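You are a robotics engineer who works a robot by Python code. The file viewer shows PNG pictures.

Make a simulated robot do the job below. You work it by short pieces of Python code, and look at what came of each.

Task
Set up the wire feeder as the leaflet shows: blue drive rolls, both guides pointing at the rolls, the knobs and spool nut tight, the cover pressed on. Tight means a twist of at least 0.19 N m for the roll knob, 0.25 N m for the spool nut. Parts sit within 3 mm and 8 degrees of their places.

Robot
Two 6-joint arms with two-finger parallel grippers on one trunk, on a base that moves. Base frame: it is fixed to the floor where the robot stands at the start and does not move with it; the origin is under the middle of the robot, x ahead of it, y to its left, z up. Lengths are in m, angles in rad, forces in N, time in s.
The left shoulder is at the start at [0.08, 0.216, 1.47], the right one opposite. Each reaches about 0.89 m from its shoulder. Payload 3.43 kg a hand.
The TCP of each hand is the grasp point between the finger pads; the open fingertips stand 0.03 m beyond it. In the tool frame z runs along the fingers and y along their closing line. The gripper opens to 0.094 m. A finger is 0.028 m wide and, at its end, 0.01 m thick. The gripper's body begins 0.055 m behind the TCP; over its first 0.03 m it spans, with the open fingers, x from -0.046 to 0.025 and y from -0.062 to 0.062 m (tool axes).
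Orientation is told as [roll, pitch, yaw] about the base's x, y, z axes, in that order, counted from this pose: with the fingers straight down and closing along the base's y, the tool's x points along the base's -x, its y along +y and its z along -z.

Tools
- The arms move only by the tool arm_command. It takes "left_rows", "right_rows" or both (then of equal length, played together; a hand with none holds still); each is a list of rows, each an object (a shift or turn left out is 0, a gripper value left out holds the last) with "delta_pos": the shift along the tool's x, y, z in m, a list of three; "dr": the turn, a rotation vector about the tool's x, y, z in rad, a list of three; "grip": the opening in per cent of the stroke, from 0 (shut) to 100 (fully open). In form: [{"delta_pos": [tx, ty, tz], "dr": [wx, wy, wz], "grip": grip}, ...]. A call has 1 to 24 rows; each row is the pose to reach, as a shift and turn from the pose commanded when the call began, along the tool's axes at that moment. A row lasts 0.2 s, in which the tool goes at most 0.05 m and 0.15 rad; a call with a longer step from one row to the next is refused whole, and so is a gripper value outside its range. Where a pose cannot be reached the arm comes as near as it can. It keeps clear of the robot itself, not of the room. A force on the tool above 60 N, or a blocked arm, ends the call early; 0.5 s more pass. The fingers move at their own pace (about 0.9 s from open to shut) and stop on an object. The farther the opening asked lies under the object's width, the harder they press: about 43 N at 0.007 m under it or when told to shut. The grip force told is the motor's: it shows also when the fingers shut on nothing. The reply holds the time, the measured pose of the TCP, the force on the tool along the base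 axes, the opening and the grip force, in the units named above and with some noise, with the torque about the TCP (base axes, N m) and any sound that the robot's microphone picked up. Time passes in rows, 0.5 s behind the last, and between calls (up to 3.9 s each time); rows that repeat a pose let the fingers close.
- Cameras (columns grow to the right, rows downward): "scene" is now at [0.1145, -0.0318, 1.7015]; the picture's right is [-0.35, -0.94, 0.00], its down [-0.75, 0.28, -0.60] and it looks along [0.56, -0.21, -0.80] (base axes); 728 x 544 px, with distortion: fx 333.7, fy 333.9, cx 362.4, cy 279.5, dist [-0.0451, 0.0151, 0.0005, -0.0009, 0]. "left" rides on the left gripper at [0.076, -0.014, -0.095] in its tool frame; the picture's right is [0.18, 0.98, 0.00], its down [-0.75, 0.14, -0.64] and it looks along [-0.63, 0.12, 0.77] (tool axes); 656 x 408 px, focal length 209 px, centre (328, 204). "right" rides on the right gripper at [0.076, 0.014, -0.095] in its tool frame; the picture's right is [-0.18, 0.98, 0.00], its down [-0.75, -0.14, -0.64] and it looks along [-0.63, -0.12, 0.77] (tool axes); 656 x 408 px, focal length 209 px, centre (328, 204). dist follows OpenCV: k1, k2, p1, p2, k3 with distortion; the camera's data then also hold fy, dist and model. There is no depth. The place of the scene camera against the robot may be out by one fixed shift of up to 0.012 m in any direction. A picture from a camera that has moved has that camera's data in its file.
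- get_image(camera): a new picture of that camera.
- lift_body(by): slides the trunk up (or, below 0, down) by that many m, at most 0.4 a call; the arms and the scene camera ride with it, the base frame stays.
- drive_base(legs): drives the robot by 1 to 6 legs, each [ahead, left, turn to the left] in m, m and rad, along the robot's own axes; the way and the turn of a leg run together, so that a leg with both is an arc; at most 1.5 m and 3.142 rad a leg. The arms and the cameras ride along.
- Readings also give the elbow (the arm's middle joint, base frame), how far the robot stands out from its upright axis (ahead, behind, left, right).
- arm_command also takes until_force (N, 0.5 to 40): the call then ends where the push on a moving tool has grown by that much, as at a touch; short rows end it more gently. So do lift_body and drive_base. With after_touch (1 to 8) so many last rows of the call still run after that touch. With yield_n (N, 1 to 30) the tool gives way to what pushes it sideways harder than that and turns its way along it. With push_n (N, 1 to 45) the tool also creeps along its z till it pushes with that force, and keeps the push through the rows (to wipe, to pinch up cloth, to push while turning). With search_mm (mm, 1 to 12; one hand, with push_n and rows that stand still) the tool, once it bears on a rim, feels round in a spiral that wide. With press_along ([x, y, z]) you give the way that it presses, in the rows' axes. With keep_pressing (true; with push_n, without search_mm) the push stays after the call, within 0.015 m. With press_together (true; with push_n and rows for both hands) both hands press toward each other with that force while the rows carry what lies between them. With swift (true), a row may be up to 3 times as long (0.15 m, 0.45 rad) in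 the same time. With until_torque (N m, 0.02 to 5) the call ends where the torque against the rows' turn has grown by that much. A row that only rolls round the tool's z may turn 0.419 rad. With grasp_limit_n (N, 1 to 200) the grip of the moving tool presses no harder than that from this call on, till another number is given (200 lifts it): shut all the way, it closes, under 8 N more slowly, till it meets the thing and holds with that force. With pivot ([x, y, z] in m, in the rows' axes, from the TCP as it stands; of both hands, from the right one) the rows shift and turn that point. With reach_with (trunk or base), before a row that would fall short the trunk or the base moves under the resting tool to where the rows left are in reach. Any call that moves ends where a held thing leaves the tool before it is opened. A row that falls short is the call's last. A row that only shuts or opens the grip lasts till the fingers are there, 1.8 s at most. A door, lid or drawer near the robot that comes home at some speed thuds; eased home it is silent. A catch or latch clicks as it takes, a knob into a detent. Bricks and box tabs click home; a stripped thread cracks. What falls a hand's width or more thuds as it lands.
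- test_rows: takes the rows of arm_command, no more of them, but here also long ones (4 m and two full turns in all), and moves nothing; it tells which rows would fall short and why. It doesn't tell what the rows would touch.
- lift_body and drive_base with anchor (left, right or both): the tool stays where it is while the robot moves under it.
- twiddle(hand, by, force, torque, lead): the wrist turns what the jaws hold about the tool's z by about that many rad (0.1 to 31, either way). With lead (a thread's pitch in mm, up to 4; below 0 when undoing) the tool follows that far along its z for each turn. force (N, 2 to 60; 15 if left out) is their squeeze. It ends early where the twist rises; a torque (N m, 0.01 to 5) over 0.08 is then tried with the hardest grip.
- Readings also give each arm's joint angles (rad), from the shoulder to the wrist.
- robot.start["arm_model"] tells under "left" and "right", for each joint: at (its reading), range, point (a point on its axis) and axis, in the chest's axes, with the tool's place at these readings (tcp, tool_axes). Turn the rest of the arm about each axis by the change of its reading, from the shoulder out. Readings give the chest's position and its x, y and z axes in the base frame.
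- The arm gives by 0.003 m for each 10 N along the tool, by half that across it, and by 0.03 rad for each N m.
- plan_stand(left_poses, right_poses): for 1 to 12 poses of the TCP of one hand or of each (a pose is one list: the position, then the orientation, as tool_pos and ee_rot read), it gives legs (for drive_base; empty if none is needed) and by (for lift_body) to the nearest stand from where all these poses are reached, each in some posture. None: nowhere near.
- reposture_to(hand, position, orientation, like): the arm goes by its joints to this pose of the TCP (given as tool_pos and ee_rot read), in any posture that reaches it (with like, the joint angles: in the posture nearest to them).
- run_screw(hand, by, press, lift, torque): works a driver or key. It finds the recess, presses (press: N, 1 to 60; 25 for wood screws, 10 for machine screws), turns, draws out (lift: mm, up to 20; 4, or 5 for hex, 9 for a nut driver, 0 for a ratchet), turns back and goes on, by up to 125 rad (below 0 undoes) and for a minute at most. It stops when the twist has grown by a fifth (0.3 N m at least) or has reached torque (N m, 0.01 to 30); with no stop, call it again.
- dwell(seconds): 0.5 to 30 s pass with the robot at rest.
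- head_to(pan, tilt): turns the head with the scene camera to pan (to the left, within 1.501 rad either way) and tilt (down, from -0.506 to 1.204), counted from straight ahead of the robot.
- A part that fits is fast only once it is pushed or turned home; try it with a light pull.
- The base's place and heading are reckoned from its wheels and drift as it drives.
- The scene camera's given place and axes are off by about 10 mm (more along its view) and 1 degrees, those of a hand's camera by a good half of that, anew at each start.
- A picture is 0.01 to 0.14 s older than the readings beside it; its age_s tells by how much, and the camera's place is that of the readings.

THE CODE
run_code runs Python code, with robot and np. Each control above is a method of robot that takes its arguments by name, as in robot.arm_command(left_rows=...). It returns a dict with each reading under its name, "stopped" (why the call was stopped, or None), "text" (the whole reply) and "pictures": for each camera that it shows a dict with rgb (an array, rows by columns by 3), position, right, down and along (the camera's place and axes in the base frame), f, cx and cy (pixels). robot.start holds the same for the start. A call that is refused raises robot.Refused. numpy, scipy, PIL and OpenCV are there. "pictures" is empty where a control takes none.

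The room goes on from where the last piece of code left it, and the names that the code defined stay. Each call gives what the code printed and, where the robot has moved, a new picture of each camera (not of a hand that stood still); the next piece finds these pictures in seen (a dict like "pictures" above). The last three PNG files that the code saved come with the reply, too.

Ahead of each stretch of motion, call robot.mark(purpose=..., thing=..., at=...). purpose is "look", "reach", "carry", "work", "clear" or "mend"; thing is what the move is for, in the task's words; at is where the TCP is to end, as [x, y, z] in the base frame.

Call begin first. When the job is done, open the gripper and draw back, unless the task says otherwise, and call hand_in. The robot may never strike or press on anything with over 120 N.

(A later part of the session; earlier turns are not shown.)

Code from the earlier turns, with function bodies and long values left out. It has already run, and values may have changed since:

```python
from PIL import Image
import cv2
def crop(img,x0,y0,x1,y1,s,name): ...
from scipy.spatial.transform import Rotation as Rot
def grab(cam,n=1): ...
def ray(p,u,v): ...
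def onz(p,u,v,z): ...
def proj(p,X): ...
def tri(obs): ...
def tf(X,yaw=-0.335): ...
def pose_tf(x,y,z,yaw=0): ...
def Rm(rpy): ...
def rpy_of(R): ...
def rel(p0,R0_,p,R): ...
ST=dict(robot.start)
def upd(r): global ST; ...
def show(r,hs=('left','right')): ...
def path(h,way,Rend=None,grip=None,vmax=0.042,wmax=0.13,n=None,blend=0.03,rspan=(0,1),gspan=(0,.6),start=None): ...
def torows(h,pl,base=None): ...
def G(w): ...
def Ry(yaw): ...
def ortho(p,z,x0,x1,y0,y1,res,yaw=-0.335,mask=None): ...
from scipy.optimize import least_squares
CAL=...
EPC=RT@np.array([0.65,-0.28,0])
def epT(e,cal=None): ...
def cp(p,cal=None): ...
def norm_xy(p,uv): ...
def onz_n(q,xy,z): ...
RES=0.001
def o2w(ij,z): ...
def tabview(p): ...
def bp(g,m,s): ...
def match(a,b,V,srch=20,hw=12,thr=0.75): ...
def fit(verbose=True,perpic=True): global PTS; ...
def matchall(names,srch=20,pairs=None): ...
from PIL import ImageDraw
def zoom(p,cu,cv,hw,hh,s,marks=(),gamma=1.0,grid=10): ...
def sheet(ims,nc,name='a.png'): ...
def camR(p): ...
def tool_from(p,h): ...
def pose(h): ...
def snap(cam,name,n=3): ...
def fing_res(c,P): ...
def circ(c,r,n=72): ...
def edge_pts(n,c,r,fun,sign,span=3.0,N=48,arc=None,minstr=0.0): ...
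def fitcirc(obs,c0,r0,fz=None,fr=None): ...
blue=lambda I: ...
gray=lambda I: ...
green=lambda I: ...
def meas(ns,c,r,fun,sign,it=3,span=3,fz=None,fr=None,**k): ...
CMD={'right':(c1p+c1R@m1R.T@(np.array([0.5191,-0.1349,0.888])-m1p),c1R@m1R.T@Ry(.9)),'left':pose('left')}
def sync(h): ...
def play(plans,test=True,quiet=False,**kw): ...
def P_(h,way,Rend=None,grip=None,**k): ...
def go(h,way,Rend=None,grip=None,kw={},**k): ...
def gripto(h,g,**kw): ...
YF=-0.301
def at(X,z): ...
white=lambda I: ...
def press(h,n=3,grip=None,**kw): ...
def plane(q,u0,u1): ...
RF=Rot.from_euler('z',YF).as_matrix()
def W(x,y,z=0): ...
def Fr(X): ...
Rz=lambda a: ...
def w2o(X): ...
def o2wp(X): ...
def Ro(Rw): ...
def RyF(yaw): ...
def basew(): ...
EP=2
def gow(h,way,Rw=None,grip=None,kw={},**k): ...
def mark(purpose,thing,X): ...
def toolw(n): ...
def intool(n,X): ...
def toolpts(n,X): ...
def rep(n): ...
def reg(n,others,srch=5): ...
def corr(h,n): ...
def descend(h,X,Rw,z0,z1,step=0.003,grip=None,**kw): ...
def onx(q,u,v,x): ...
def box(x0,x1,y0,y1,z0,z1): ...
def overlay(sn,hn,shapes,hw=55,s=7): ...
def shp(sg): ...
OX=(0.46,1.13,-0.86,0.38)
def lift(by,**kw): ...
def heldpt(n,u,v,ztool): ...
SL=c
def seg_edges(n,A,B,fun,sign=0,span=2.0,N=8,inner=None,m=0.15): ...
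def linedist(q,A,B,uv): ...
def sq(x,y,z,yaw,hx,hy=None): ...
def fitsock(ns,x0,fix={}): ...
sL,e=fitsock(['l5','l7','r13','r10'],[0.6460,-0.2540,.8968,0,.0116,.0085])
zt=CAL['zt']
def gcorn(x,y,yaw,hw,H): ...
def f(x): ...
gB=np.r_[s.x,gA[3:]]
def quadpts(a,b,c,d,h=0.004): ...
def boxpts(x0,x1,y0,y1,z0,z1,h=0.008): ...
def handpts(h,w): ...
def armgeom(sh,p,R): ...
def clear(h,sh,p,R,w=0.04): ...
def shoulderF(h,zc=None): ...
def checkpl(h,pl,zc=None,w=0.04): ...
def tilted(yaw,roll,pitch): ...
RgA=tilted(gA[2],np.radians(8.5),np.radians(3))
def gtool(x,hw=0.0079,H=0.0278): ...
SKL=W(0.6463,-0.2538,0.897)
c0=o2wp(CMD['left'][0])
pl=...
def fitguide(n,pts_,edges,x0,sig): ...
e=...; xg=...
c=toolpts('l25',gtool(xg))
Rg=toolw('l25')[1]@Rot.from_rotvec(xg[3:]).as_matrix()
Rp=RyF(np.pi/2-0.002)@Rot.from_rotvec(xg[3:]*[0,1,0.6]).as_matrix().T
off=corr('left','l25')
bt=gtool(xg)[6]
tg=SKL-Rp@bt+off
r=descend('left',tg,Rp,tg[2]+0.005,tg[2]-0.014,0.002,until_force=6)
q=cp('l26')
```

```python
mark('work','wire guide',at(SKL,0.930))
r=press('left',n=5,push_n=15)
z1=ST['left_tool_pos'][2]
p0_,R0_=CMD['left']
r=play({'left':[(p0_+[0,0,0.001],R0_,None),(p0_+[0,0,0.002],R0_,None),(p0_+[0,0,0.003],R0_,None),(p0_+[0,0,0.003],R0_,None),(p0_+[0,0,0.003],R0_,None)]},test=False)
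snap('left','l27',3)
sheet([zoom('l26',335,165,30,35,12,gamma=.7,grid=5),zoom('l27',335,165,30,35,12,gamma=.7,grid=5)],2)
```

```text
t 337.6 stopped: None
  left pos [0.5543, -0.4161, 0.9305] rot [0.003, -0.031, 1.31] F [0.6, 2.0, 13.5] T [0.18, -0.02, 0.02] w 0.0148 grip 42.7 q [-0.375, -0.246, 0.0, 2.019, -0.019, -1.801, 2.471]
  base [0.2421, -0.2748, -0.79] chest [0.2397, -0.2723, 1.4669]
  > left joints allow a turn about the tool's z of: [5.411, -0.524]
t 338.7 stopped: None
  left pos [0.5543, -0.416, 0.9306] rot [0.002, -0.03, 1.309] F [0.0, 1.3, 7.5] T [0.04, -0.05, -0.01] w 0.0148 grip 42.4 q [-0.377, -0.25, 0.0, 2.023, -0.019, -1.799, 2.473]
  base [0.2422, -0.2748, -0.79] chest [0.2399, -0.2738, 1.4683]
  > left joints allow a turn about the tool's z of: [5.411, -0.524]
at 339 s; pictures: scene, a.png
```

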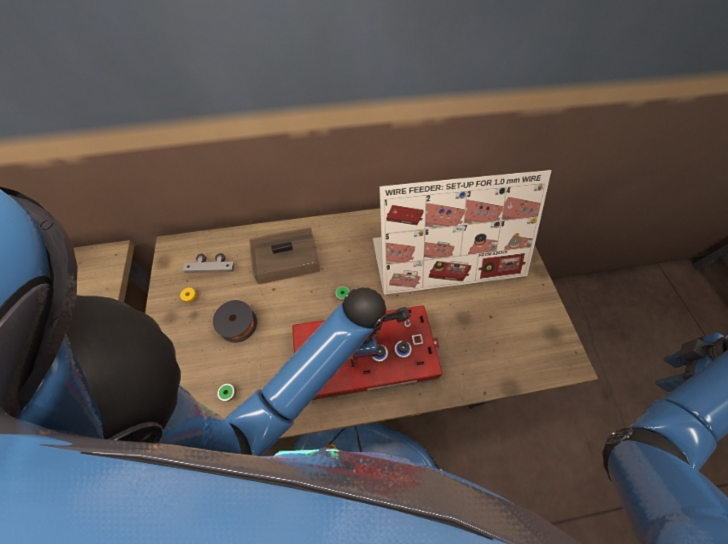

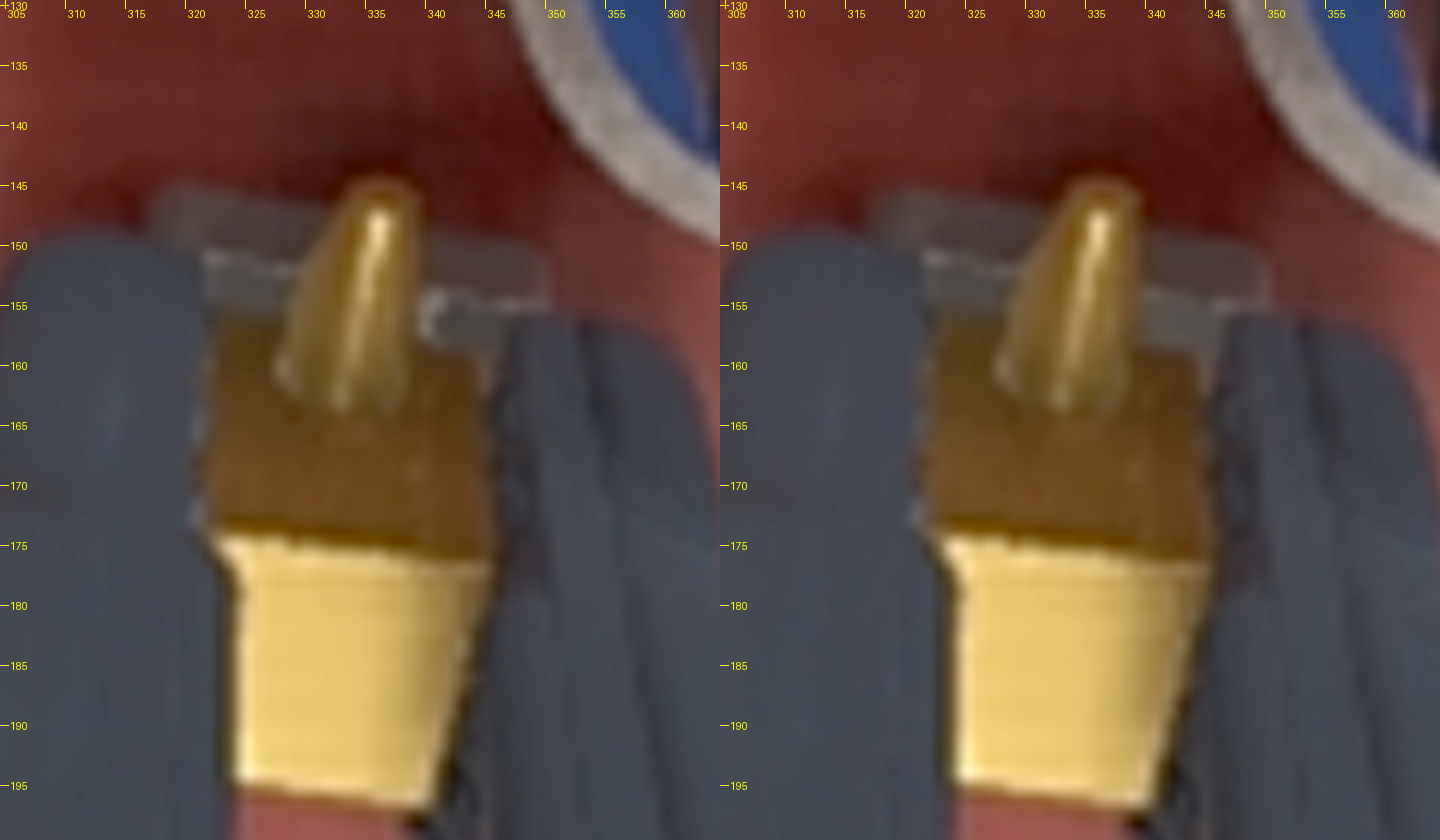

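```python
p0_,R0_=pose('left'); p0_=p0_-[0,0,0.0037]; CMD['left']=(p0_,R0_)
r=play({'left':[(p0_+[0,0,d],R0_,None) for d in (0.002,0.004,0.006,0.006,0.006)]},test=False)
snap('left','l28',3); rep('l28')
sheet([zoom('l26',335,165,30,35,12,gamma=.7,grid=5),zoom('l28',335,165,30,35,12,gamma=.7,grid=5)],2)
```

```text
t 339.8 stopped: None
  left pos [0.554, -0.4161, 0.933] rot [0.005, -0.03, 1.308] F [-0.5, -0.4, -1.0] T [-0.03, 0.02, 0.01] w 0.0148 grip 42.7 q [-0.375, -0.25, 0.0, 2.033, -0.014, -1.81, 2.47]
  base [0.2421, -0.2748, -0.79] chest [0.24, -0.2743, 1.4683]
  > left joints allow a turn about the tool's z of: [5.411, -0.524]
l28 tool F [ 0.6465 -0.2551  0.9341] rpy F [ 0.0073 -0.0288  1.5608]
at 340 s; pictures: scene, left, a.png
```

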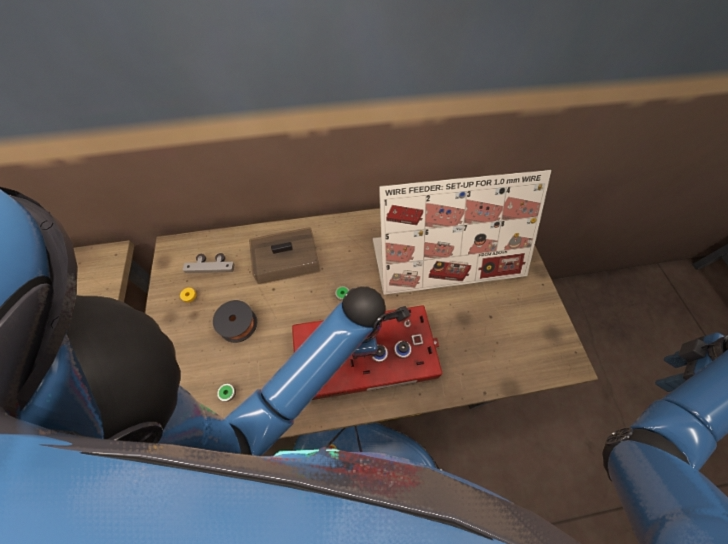

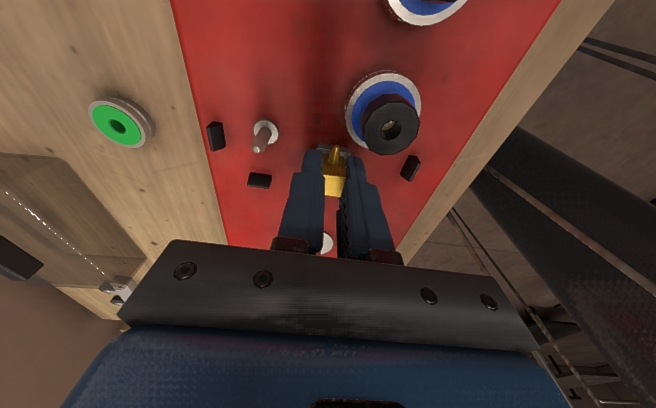

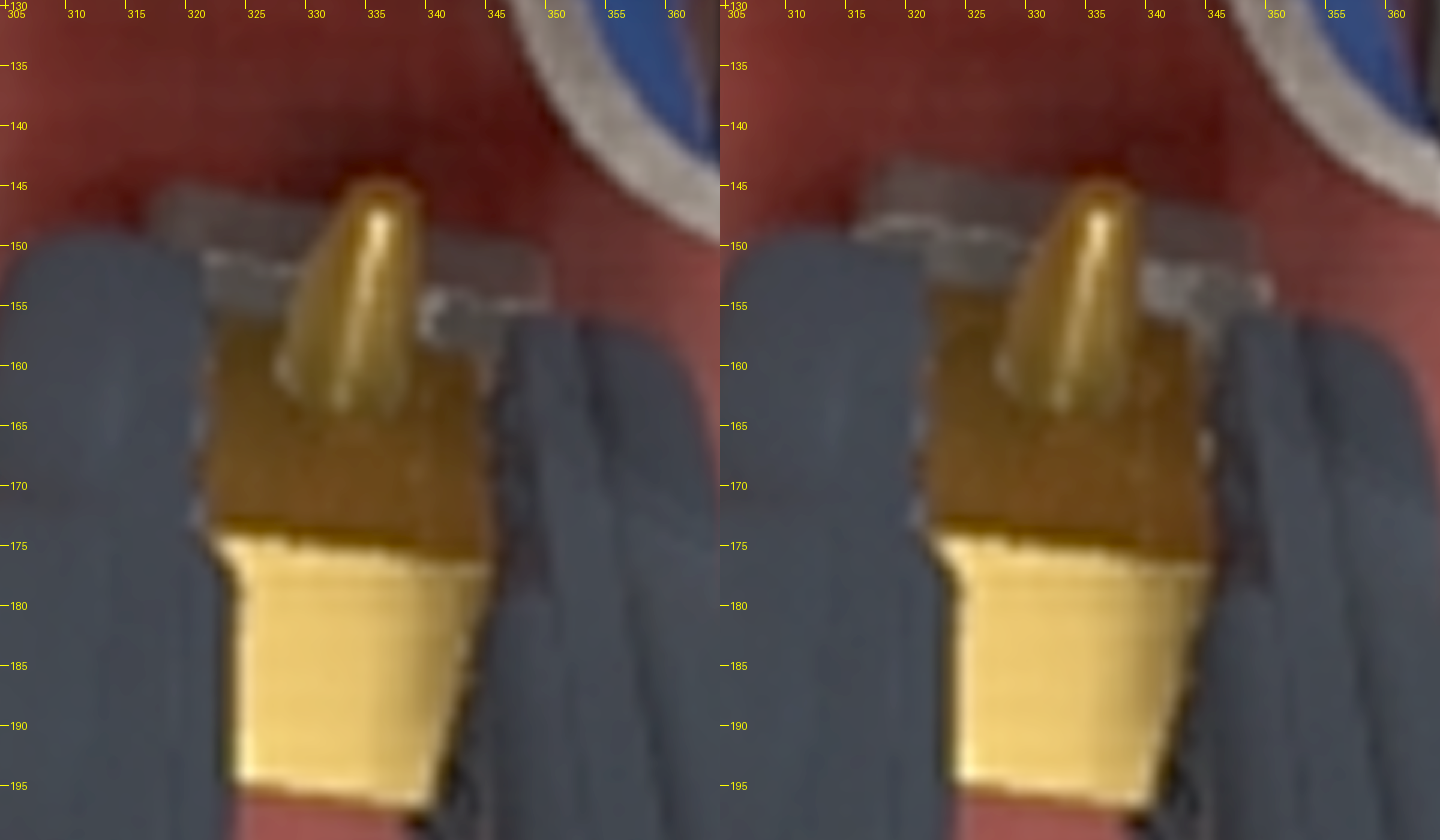

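```python
p0_,R0_=CMD['left']
r=play({'left':[(p0_-[0,0,d],R0_,None) for d in (0.002,0.0036,0.0036)]},test=False)
mark('clear','wire guide',at(SKL,0.995))
p0_,R0_=CMD['left']
pl=[(p0_,R0_,G(.032))]*3+P_('left',[p0_-0.03*R0_[:,2],at(p0_-0.03*R0_[:,2],0.995)],R0_,start=(p0_,R0_),vmax=0.025)
play({'left':pl})
snap('left','l29',5); reg('l29',['l25','l18','s8']); rep('l29')
q=cp('l29')
def gworld(S_,yaw,z0=0.8888,hw=.0079,H=.0278):
    R=Rz(YF+yaw); return np.array([[hw,-hw,H],[hw,hw,H],[-hw,hw,H],[-hw,-hw,H],[hw,-hw,H],[.0217,0,.0153]])@R.T+at(S_,z0)
c=gworld(SKL,-np.pi/2)
zoom('l29',340,115,50,50,11,[proj(q,c[:5]),proj(q,c[5]),proj(q,circ(at(SL,.9272),.0125))],gamma=.7,grid=5).save('a.png')
```

```text
t 340.5 stopped: None
  left pos [0.5546, -0.4154, 0.932] rot [0.005, -0.03, 1.308] F [-0.2, 0.4, 0.8] T [0.04, 0.0, 0.0] w 0.0148 grip 43.3 q [-0.375, -0.248, 0.0, 2.023, -0.016, -1.801, 2.47]
  base [0.2421, -0.2748, -0.79] chest [0.24, -0.2742, 1.4683]
  > left joints allow a turn about the tool's z of: [5.411, -0.524]
t 342.7 stopped: None
  left pos [0.5528, -0.417, 0.9941] rot [0.003, -0.03, 1.308] F [1.2, 0.1, 0.3] T [0.0, -0.01, 0.01] w 0.032 grip 0.0 q [-0.38, -0.213, 0.0, 2.196, -0.016, -2.009, 2.473]
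  base [0.2421, -0.2748, -0.79] chest [0.2407, -0.2741, 1.4685]
  > left joints allow a turn about the tool's z of: [5.411, -0.524]
l29 matches [18, 19, 14] corr [ 0.      0.0004 -0.     -0.0004 -0.0007 -0.0005] zt 0.8389
l29 tool F [ 0.6455 -0.2557  0.9952] rpy F [ 0.0074 -0.0276  1.5604]
at 343 s; pictures: scene, left, a.png
```

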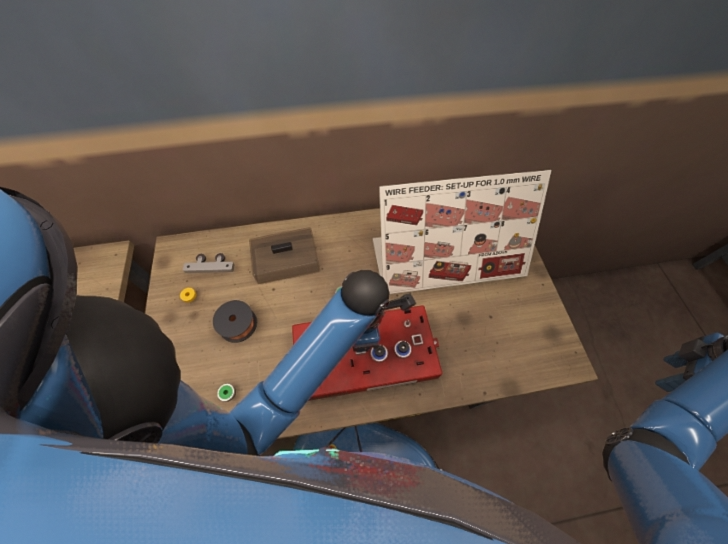

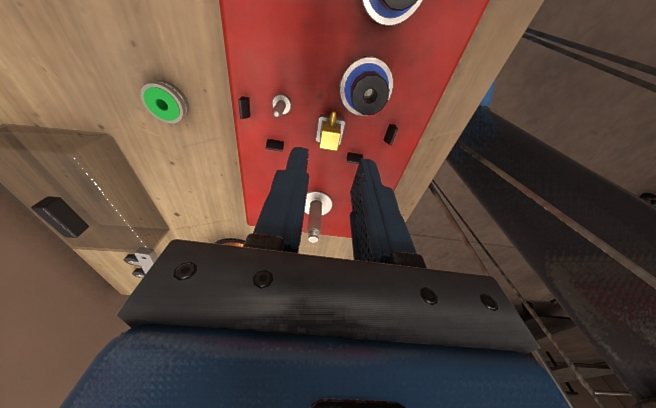

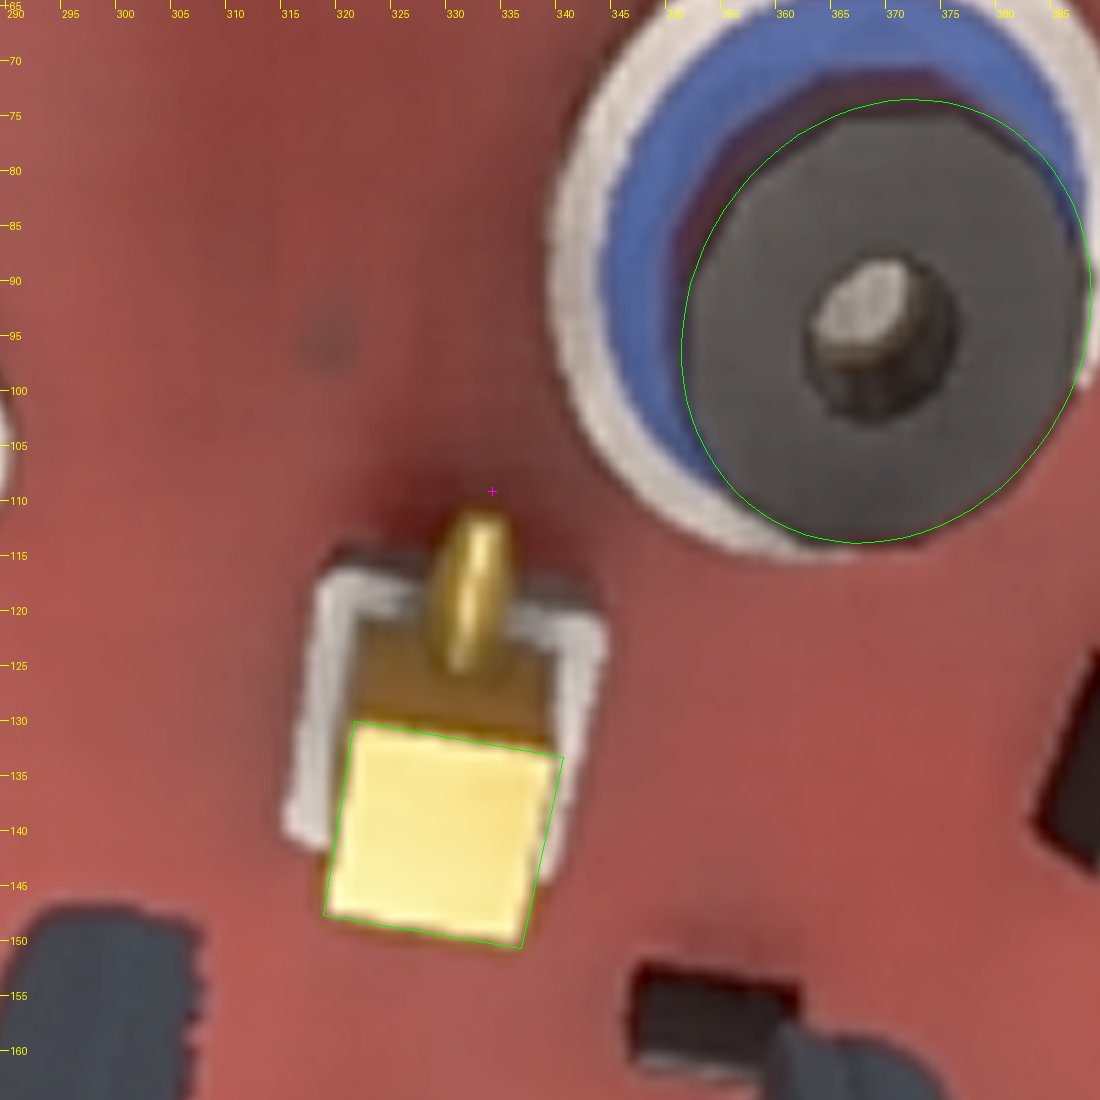

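```python
def floor(n,z=0,b=(-1.0,1.3,-2.6,0.4),res=0.005):
    im=Image.fromarray((255*(ortho(cp(n),z,*b,res,yaw=YF)/255.)**.5).astype(np.uint8)); d=ImageDraw.Draw(im)
    T=lambda x,y:((b[3]-y)/res,(b[1]-x)/res)
    d.line([T(.485,.3),T(.485,-.833),T(1.105,-.833),T(1.105,.3)],fill='yellow')
    for x,y in ((.307,-.194),(.08,-.65),(.2,-1.15),(.73,-1.15)):
        u,v=T(x,y); r=.36/res; d.ellipse([u-r,v-r,u+r,v+r],outline='lime')
    d.text((5,5),n,fill='red'); return im
sheet([floor(n) for n in ('s8','r14','l7','l13','l15','l21')],3)
```

```text
at 343 s; pictures: a.png
```

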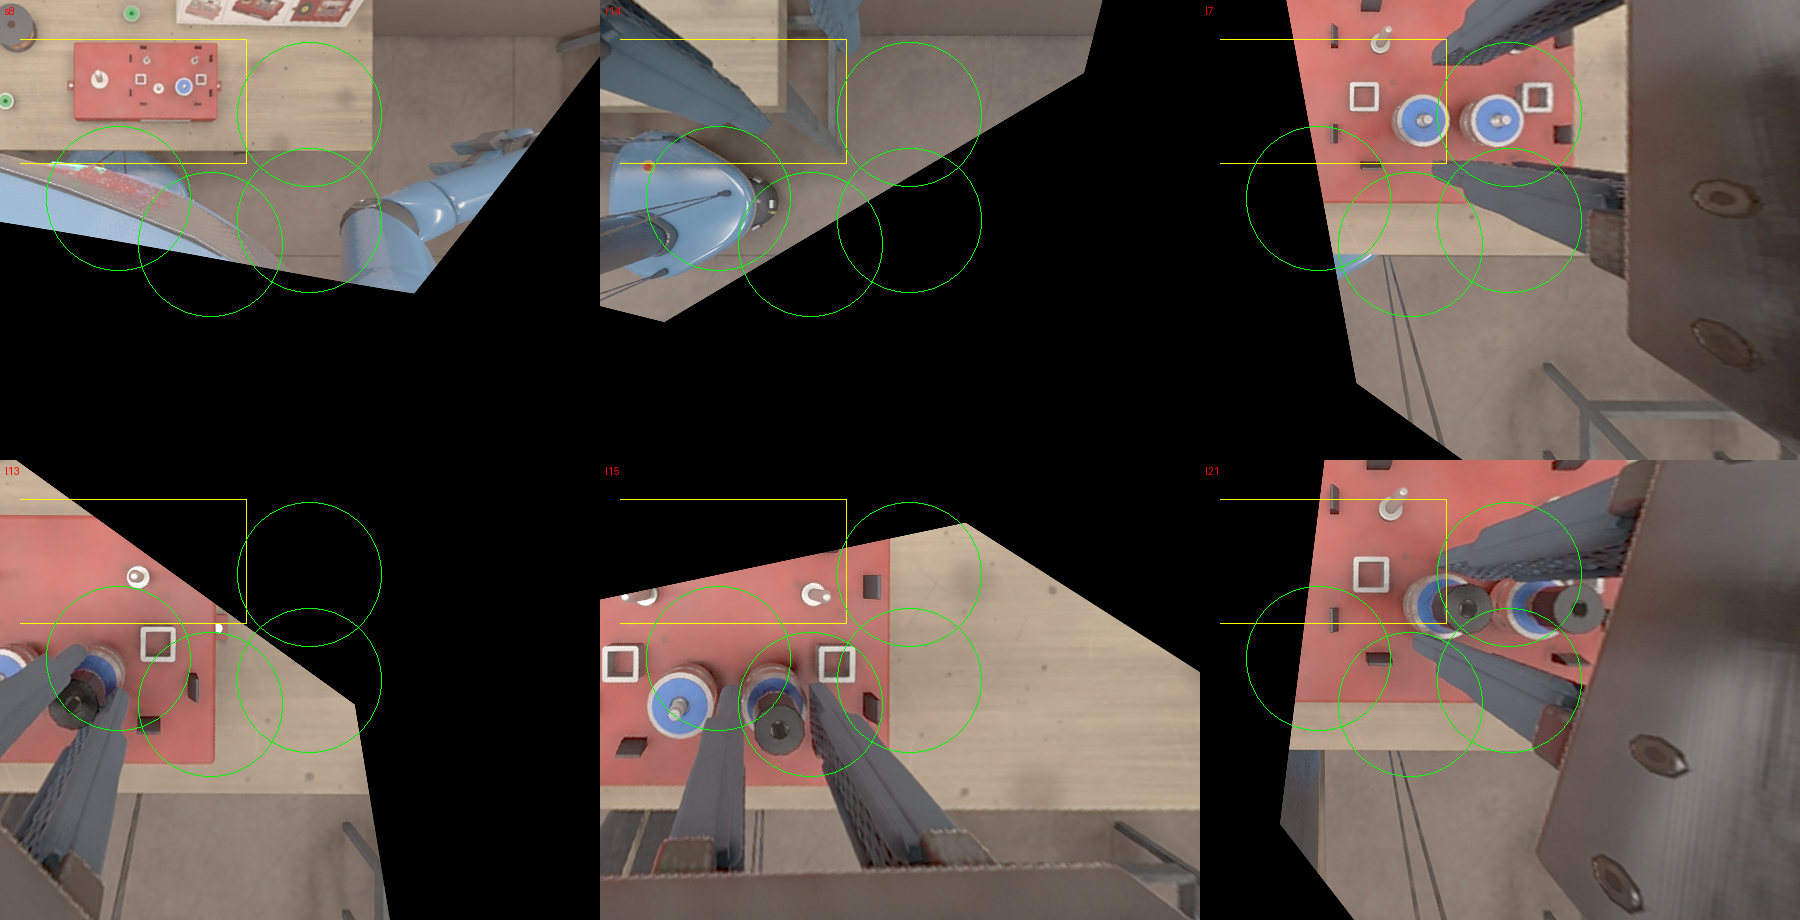

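```python
def legs_to(wps):
    c,hd=basew(); L=[]
    for x,y,h in wps:
        t=W(x,y); dh=h+YF-hd; al=Rz(-(hd+dh/2))@(t-c)/(np.sinc(dh/2/np.pi)); L.append([float(al[0]),float(al[1]),float(dh)]); c,hd=t,h+YF
    return L
def new_epoch(x=None,y=None,h=None):
    global EP
    old=CAL['ep'][EP].copy(); EP+=1
    if x is None: CAL['ep'][EP]=old; return
    b=ST['robot x, y, heading']; a=h+YF-b[2]; t=W(x,y)-Rz(a)@[b[0],b[1],0]-(EPC-Rz(a)@EPC)
    CAL['ep'][EP]=np.array([t[0],t[1],a]); EP0[EP]=CAL['ep'][EP].copy()
EP0={}
def robo(rel_p,yaw):
    b=ST['robot x, y, heading']; return np.array([b[0],b[1],0])+Rz(b[2])@rel_p, Ry(b[2]+yaw)
pB=W(gB[0],gB[1],zt+0.0135+0.03)
mark('reach','second wire guide',pB)
sync('right')
p1,R1=robo([0.33,-0.205,0.985],-1.33)
pl=P_('right',[p1],R1,G(0.04),wmax=0.148); print(len(pl))
r=play({'right':pl})
if r and not r['stopped']:
    L=legs_to([(0.09,-0.58,0.05),(0.13,-1.05,0.65),(0.42,-1.29,1.1),(0.66,-1.29,1.3)]); print(np.round(L,3))
    r=upd(robot.drive_base(legs=L)); show(r)
    c,hd=basew(); print('by odometry',Fr(c),hd-YF)
```

```text
20
t 347.8 stopped: None
  right pos [0.3279, -0.6526, 0.9838] rot [-0.004, -0.003, -2.123] F [0.4, 0.3, 0.2] T [0.05, 0.02, 0.0] w 0.0398 grip 0.0 q [-0.049, -0.258, 0.0, 2.199, -0.005, -1.943, 1.379]
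  base [0.2421, -0.2748, -0.79] chest [0.2407, -0.2738, 1.4685]
  > right joints allow a turn about the tool's z of: [1.571, -4.363]
[[-0.121 -0.433  0.589]
 [-0.125 -0.462  0.6  ]
 [ 0.002 -0.38   0.45 ]
 [ 0.087 -0.224  0.2  ]]
t 358.8 stopped: None
  left pos [0.3598, -1.136, 0.9941] rot [0.004, -0.032, 3.014] F [0.1, 0.0, -0.3] T [-0.02, 0.04, 0.01] w 0.032 grip 0.0 q [-0.379, -0.211, 0.0, 2.196, -0.016, -2.009, 2.471]
  right pos [0.624, -1.3278, 0.9831] rot [-0.003, 0.001, -0.417] F [0.2, 0.1, -0.7] T [0.02, 0.04, -0.01] w 0.0398 grip 0.0 q [-0.047, -0.258, 0.0, 2.201, -0.002, -1.944, 1.377]
  base [0.2572, -1.4668, 0.919] chest [0.26, -1.4669, 1.4671]
by odometry [ 0.6195 -1.3458  0.    ] 1.169637143856121
at 359 s; pictures: scene, right, left
```

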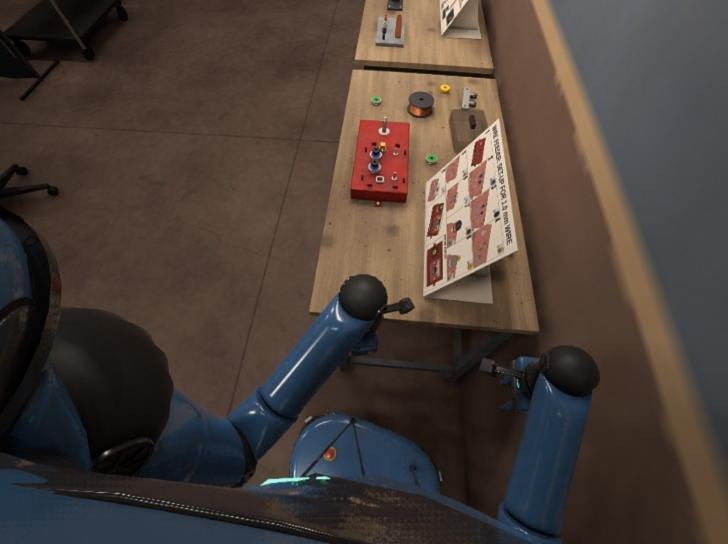

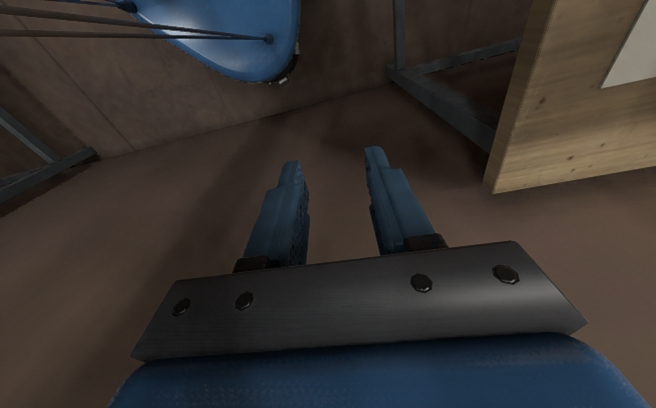

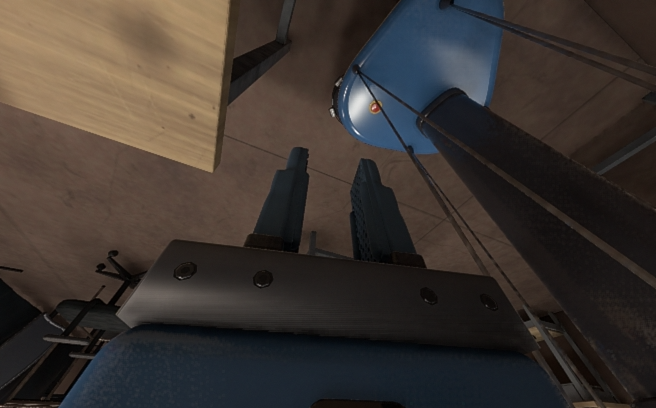

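```python
new_epoch(0.66,-1.29,1.3)
snap('scene','s13',6); snap('right','r15',4); snap('left','l30',4)
def init_ep(n,corr_):
    def f(a):
        CAL['ep'][EP]=a; q=cp(n); return np.concatenate([proj(q,X)[0]-uv for X,uv in corr_])
    s=least_squares(f,CAL['ep'][EP].copy(),x_scale=1e-2); CAL['ep'][EP]=s.x; print(s.x,s.fun.round(1))
GN=onz(cp('s8'),226.7,391.7,0.855); GF=onz(cp('s8'),342.7,292.7,0.855)
init_ep('s13',[(GN,(376,100.5)),(GF,(431.5,158.5)),(W(1.102,-0.833,zt),(538.5,331)),(W(0.485,-0.832,zt),(309.5,312))])
c,hd=basew(); print(Fr(c),hd-YF)
reg('s13',['s8','s0','l11','l8','l22'],8); reg('l30',['s8','s0'],6); reg('r15',['l8','l22','s13'],6)
c,hd=basew(); print(Fr(c),hd-YF); rep('r15'); rep('l30'); print(shoulderF('right'))
q=cp('r15'); print('wall',Fr(onz(q,100,160,0)),Fr(onz(q,385,83,0)),'base edge',Fr(onz(q,265,84,0.1)),Fr(onz(q,297,62,0.1)),'leg',Fr(onz(q,388,70,0)))
q=cp('l30'); print('foot',Fr(onz(q,290,45,0)),'base',Fr(onz(q,332,100,0.1)))
```

```text
[-0.0755  0.0643  0.0667] [-0.2 -0.6 -0.2  0.   0.9  0.3 -0.6 -0.3]
[ 0.6574 -1.2807  0.    ] 1.286710245225629
s13 matches [48, 42, 3, 8, 0] corr [-0.     -0.     -0.0001  0.0003  0.0001 -0.0002] zt 0.8389
l30 matches [0, 0] corr None zt 0.8389
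r15 matches [0, 0, 0] corr None zt 0.8389
[ 0.6587 -1.2853  0.    ] 1.2861451897478482
r15 tool F [ 0.9517 -1.0237  0.9846] rpy F [-0.0022  0.0011 -0.0473]
l30 tool F [ 0.6357 -0.941   0.9944] rpy F [ 0.0064 -0.0301 -2.9   ]
[ 0.8884 -1.2692  1.4671]
wall [ 1.1232 -2.4004  0.    ] [ 1.1196 -0.8022  0.    ] base edge [ 0.984  -1.2999  0.1   ] [ 0.944  -1.1478  0.1   ] leg [ 1.0723 -0.7861  0.    ]
foot [ 0.5494 -0.7931  0.    ] base [ 0.455  -1.0289  0.1   ]
at 359 s; pictures: none, as the robot has not moved
```

```python
c,hd=basew()
L=legs_to([(0.728,-1.143,hd-YF)]); print(L)
r=upd(robot.drive_base(legs=L)); show(r)
new_epoch()
snap('scene','s14',6); snap('right','r16',4); snap('left','l31',3)
reg('s14',['s13','s8','s0'],12); reg('r16',['l8','l22','s14','s13'],6); reg('l31',['s8','s0','s14'],6)
c,hd=basew(); print(Fr(c),hd-YF); rep('r16'); print(shoulderF('right'))
```

```text
[[0.1560301317987913, -0.02659117867035875, 0.0]]
t 361.2 stopped: None
  left pos [0.4766, -1.025, 0.9943] rot [0.006, -0.028, 3.014] F [-0.5, -0.3, 0.8] T [-0.03, 0.01, 0.0] w 0.032 grip 0.1 q [-0.379, -0.213, 0.0, 2.196, -0.016, -2.009, 2.471]
  right pos [0.7403, -1.2168, 0.983] rot [-0.003, -0.001, -0.418] F [0.6, 0.2, 0.5] T [-0.03, 0.01, -0.01] w 0.0398 grip 0.1 q [-0.047, -0.258, 0.0, 2.201, -0.002, -1.943, 1.379]
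  base [0.3786, -1.3596, 0.916] chest [0.376, -1.3549, 1.467]
s14 matches [57, 33, 28] corr [-0.     -0.0001 -0.0002 -0.0001  0.0004 -0.0004] zt 0.8389
r16 matches [0, 0, 0, 0] corr None zt 0.8389
l31 matches [0, 0, 0] corr None zt 0.8389
[ 0.7325 -1.1421  0.    ] 1.2835755644919318
r16 tool F [ 1.0194 -0.8769  0.9835] rpy F [-0.0036 -0.0016 -0.0479]
[ 0.9623 -1.1265  1.467 ]
at 361 s; pictures: scene, right, left
```

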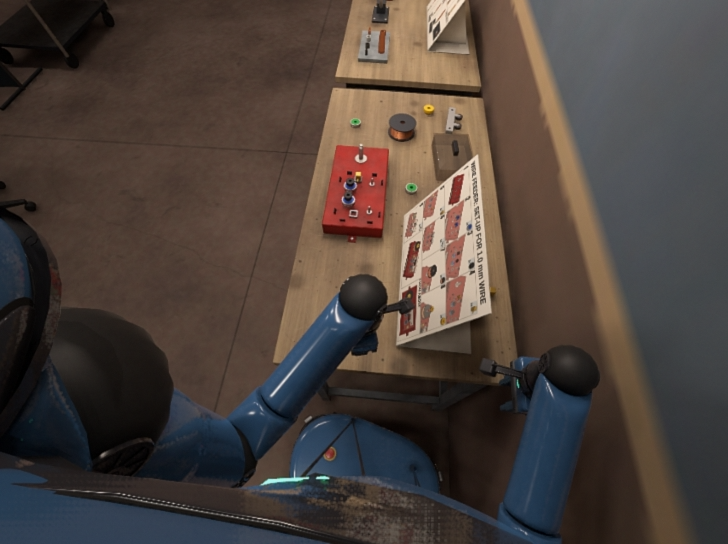

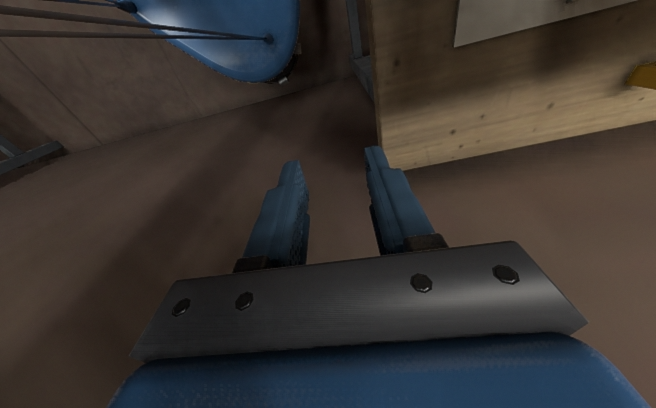

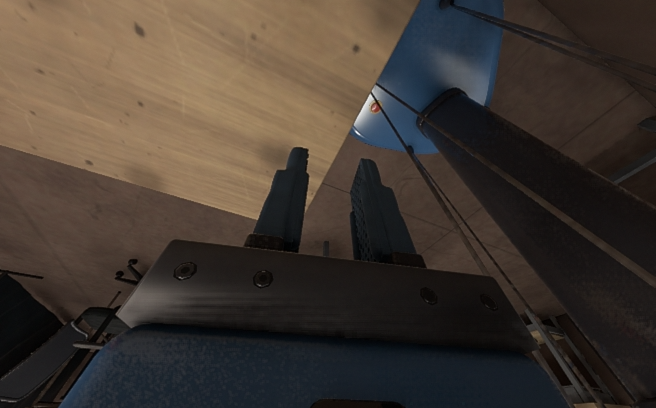

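```python
def tabview(p):
    q=cp(p); o=ortho(q,CAL['zt'],*OX,RES).astype(np.float32)+1
    r,g,b=[cv2.GaussianBlur(o[...,i],(0,0),1.5) for i in range(3)]
    H,Wd=r.shape; jj,ii=np.meshgrid(np.arange(Wd),np.arange(H)); Pw=o2w(np.stack([jj.ravel(),ii.ravel()],1),CAL['zt']); PF=(Pw@RF).reshape(H,Wd,3)
    inside=(PF[...,0]>.488)&(PF[...,0]<1.10)&(PF[...,1]>-.829)&(PF[...,1]<.298)&~((PF[...,0]>.79)&(PF[...,0]<.997)&(PF[...,1]>-.778)&(PF[...,1]<-.342))
    m=(r>(60 if p['ep']>=3 else 90))&(g/r>0.70)&(g/r<0.92)&(b/r>0.42)&(b/r<0.78)&(b/g<0.87)&inside
    m=cv2.morphologyEx(m.astype(np.uint8),cv2.MORPH_CLOSE,cv2.getStructuringElement(cv2.MORPH_ELLIPSE,(9,9)))
    m=cv2.morphologyEx(m,cv2.MORPH_OPEN,np.ones((15,15),np.uint8)); m=cv2.erode(m,np.ones((7,7),np.uint8))
    P=Pw-q['position']; dep=np.maximum(P@q['along'],1e-3); rng=np.linalg.norm(P,axis=1)
    res=(dep/q['f']*np.sqrt(rng/np.abs(P[:,2]))).reshape(H,Wd)*1000
    m&=(res<5).astype(np.uint8)
    return np.log(o.mean(2)),m,res
print('corner',Fr(onz(cp('r16'),390,170,zt)),'leaflet base corner',Fr(onz(cp('r16'),454,47,zt+.002)))
reg('r16',['l8','l22','s14'],12); reg('l31',['s8','s0','s14','r0'],12); rep('r16')
print('corner',Fr(onz(cp('r16'),390,170,zt)))
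sync('right')
RgB=RyF(gB[2])
way=[W(1.045,-0.83,0.94),W(1.052,-0.75,0.925),W(1.05,-0.62,0.922),W(gB[0],gB[1],0.915)]
pl=P_('right',[w2o(w) for w in way],Ro(RgB),blend=0.03,vmax=0.028); checkpl('right',pl); print(len(pl),robot.test_rows(right_rows=torows('right',pl,CMD['right']))['text'])
checkpl('right',[(w2o(pB),Ro(RgB),None)])
```

```text
corner [ 1.1015 -0.8191  0.8389] leaflet base corner [ 0.9867 -0.7578  0.8409]
r16 matches [5, 0, 4] corr [-0.0011 -0.0005  0.0005  0.0007 -0.0034 -0.002 ] zt 0.8390
l31 matches [22, 18, 11, 17] corr [ 0.0011  0.0003  0.0003 -0.0005  0.0021 -0.0004] zt 0.8389
r16 tool F [ 1.0181 -0.8847  0.983 ] rpy F [-0.0057 -0.0003 -0.0496]
corner [ 1.0995 -0.8276  0.8389]
{'D': 0.648, 'q6': 1.932, 'fore': 0.042, 'upper': 0.104, 'neck': 0.065, 'hand': 0.029, 'wall': 0.024, 'low': 0.885}
13 every row is in reach
{'D': 0.666, 'q6': 1.326, 'fore': 0.041, 'upper': 0.102, 'neck': 0.067, 'hand': 0.053, 'wall': 0.029, 'low': 0.852}
at 361 s; pictures: scene
```

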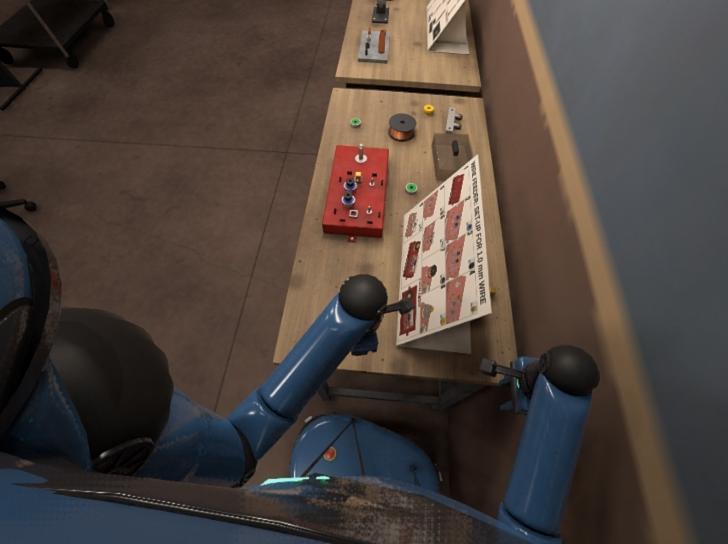

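```python
pl=P_('right',[w2o(w) for w in way],Ro(RgB),blend=0.03,vmax=0.028)
r=play({'right':pl})
snap('right','r17',5); snap('scene','s15',3); reg('r17',['l8','l22','r16'],10); rep('r17')
q=cp('r17'); c=gcorn(*gB)
zoom('r17',333,160,50,45,12,[proj(q,c[[0,1,2,3,0]]),proj(q,c[[1,4,5,2]])],gamma=.6,grid=5).save('a.png')
```

```text
t 364.3 stopped: None
  right pos [0.8709, -0.9566, 0.9147] rot [0.002, 0.002, -0.4] F [-0.2, -0.7, 0.1] T [0.01, 0.02, 0.02] w 0.0398 grip 0.1 q [-0.122, 0.579, 0.0, 0.902, 0.002, -1.48, 1.438]
  base [0.3785, -1.3597, 0.916] chest [0.3761, -1.3572, 1.4678]
  > right joints allow a turn about the tool's z of: [1.571, -4.363]
r17 matches [10, 6, 4] corr [-0.0004 -0.0006 -0.0003  0.0011 -0.     -0.0019] zt 0.8390
r17 tool F [ 1.0451 -0.5966  0.9153] rpy F [ 0.0015  0.0029 -0.0307]
at 364 s; pictures: scene, right, a.png
```

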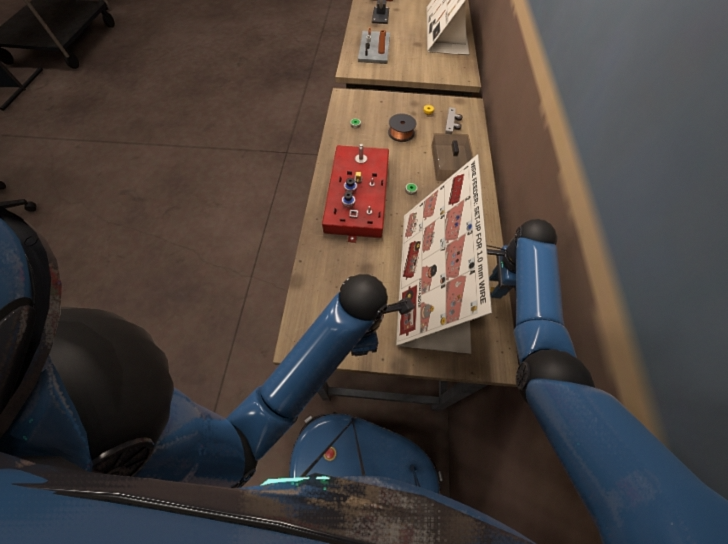

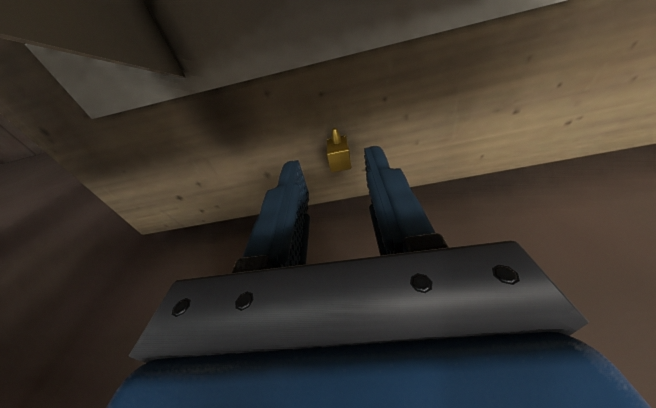

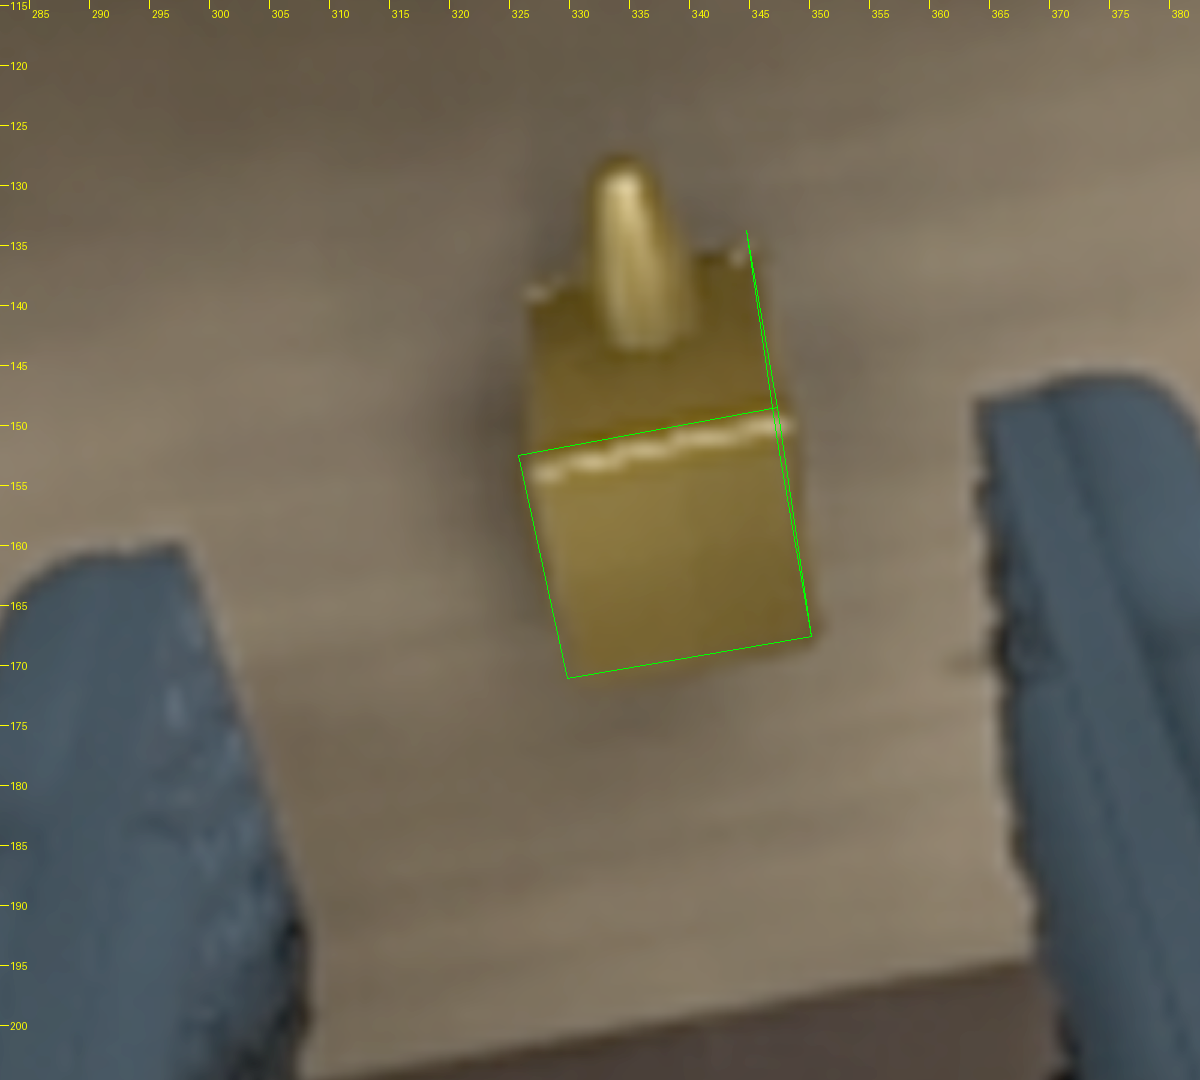

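```python
uB=np.array([(326.4,153.7),(348.7,149.5),(351,168.3),(330.3,172)])
s=least_squares(lambda x:(proj(cp('r17'),gcorn(*x,0.0079,0.0278))[:4]-uB).ravel(),gB[:3],x_scale=1e-3); print(s.x,s.fun.round(1)); gB=np.r_[s.x,0.0079,0.0278]
pB=W(gB[0],gB[1],zt+0.0125+0.03); RgB=RyF(gB[2]); off=corr('right','r17'); print(off)
r=gow('right',[at(pB,0.90)+off,pB+off],RgB,kw=dict(until_force=4),vmax=0.006,blend=0.008)
if not r['stopped']:
    gripto('right',0)
snap('right','r18',5); rep('r18')
q=cp('r18'); c=toolpts('r18',gtool(np.array([0,0,0.0147,0,0,0])))
zoom('r18',335,175,40,40,14,[proj(q,c[[0,1,2,3,0]]),proj(q,c[[0,4,5,1]])],gamma=.5,grid=5).save('a.png')
```

```text
[ 1.0474 -0.5927 -0.0319] [-0.  -0.4 -0.2 -0.2  0.2  0.4  0.1  0.2]
[ 0.0018  0.0028 -0.0003]
t 366.3 stopped: None
  right pos [0.8741, -0.9541, 0.8811] rot [0.004, 0.002, -0.4] F [-0.2, 0.3, 0.3] T [0.0, 0.02, 0.01] w 0.0398 grip 0.1 q [-0.119, 0.649, 0.0, 0.672, 0.002, -1.316, 1.435]
  base [0.3785, -1.3598, 0.916] chest [0.3762, -1.3571, 1.4678]
  > right joints allow a turn about the tool's z of: [1.571, -4.363]
t 367.0 stopped: None
  right pos [0.8744, -0.9533, 0.8823] rot [0.004, 0.002, -0.4] F [-0.1, 0.6, 0.0] T [-0.02, 0.02, 0.0] w 0.0149 grip 42.5 q [-0.119, 0.649, 0.0, 0.674, 0.002, -1.319, 1.435]
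  base [0.3785, -1.3598, 0.916] chest [0.3762, -1.3571, 1.4678]
  > right joints allow a turn about the tool's z of: [1.571, -4.363]
r18 tool F [ 1.0486 -0.5903  0.883 ] rpy F [ 0.0038  0.0024 -0.0325]
at 367 s; pictures: scene, right, a.png
```

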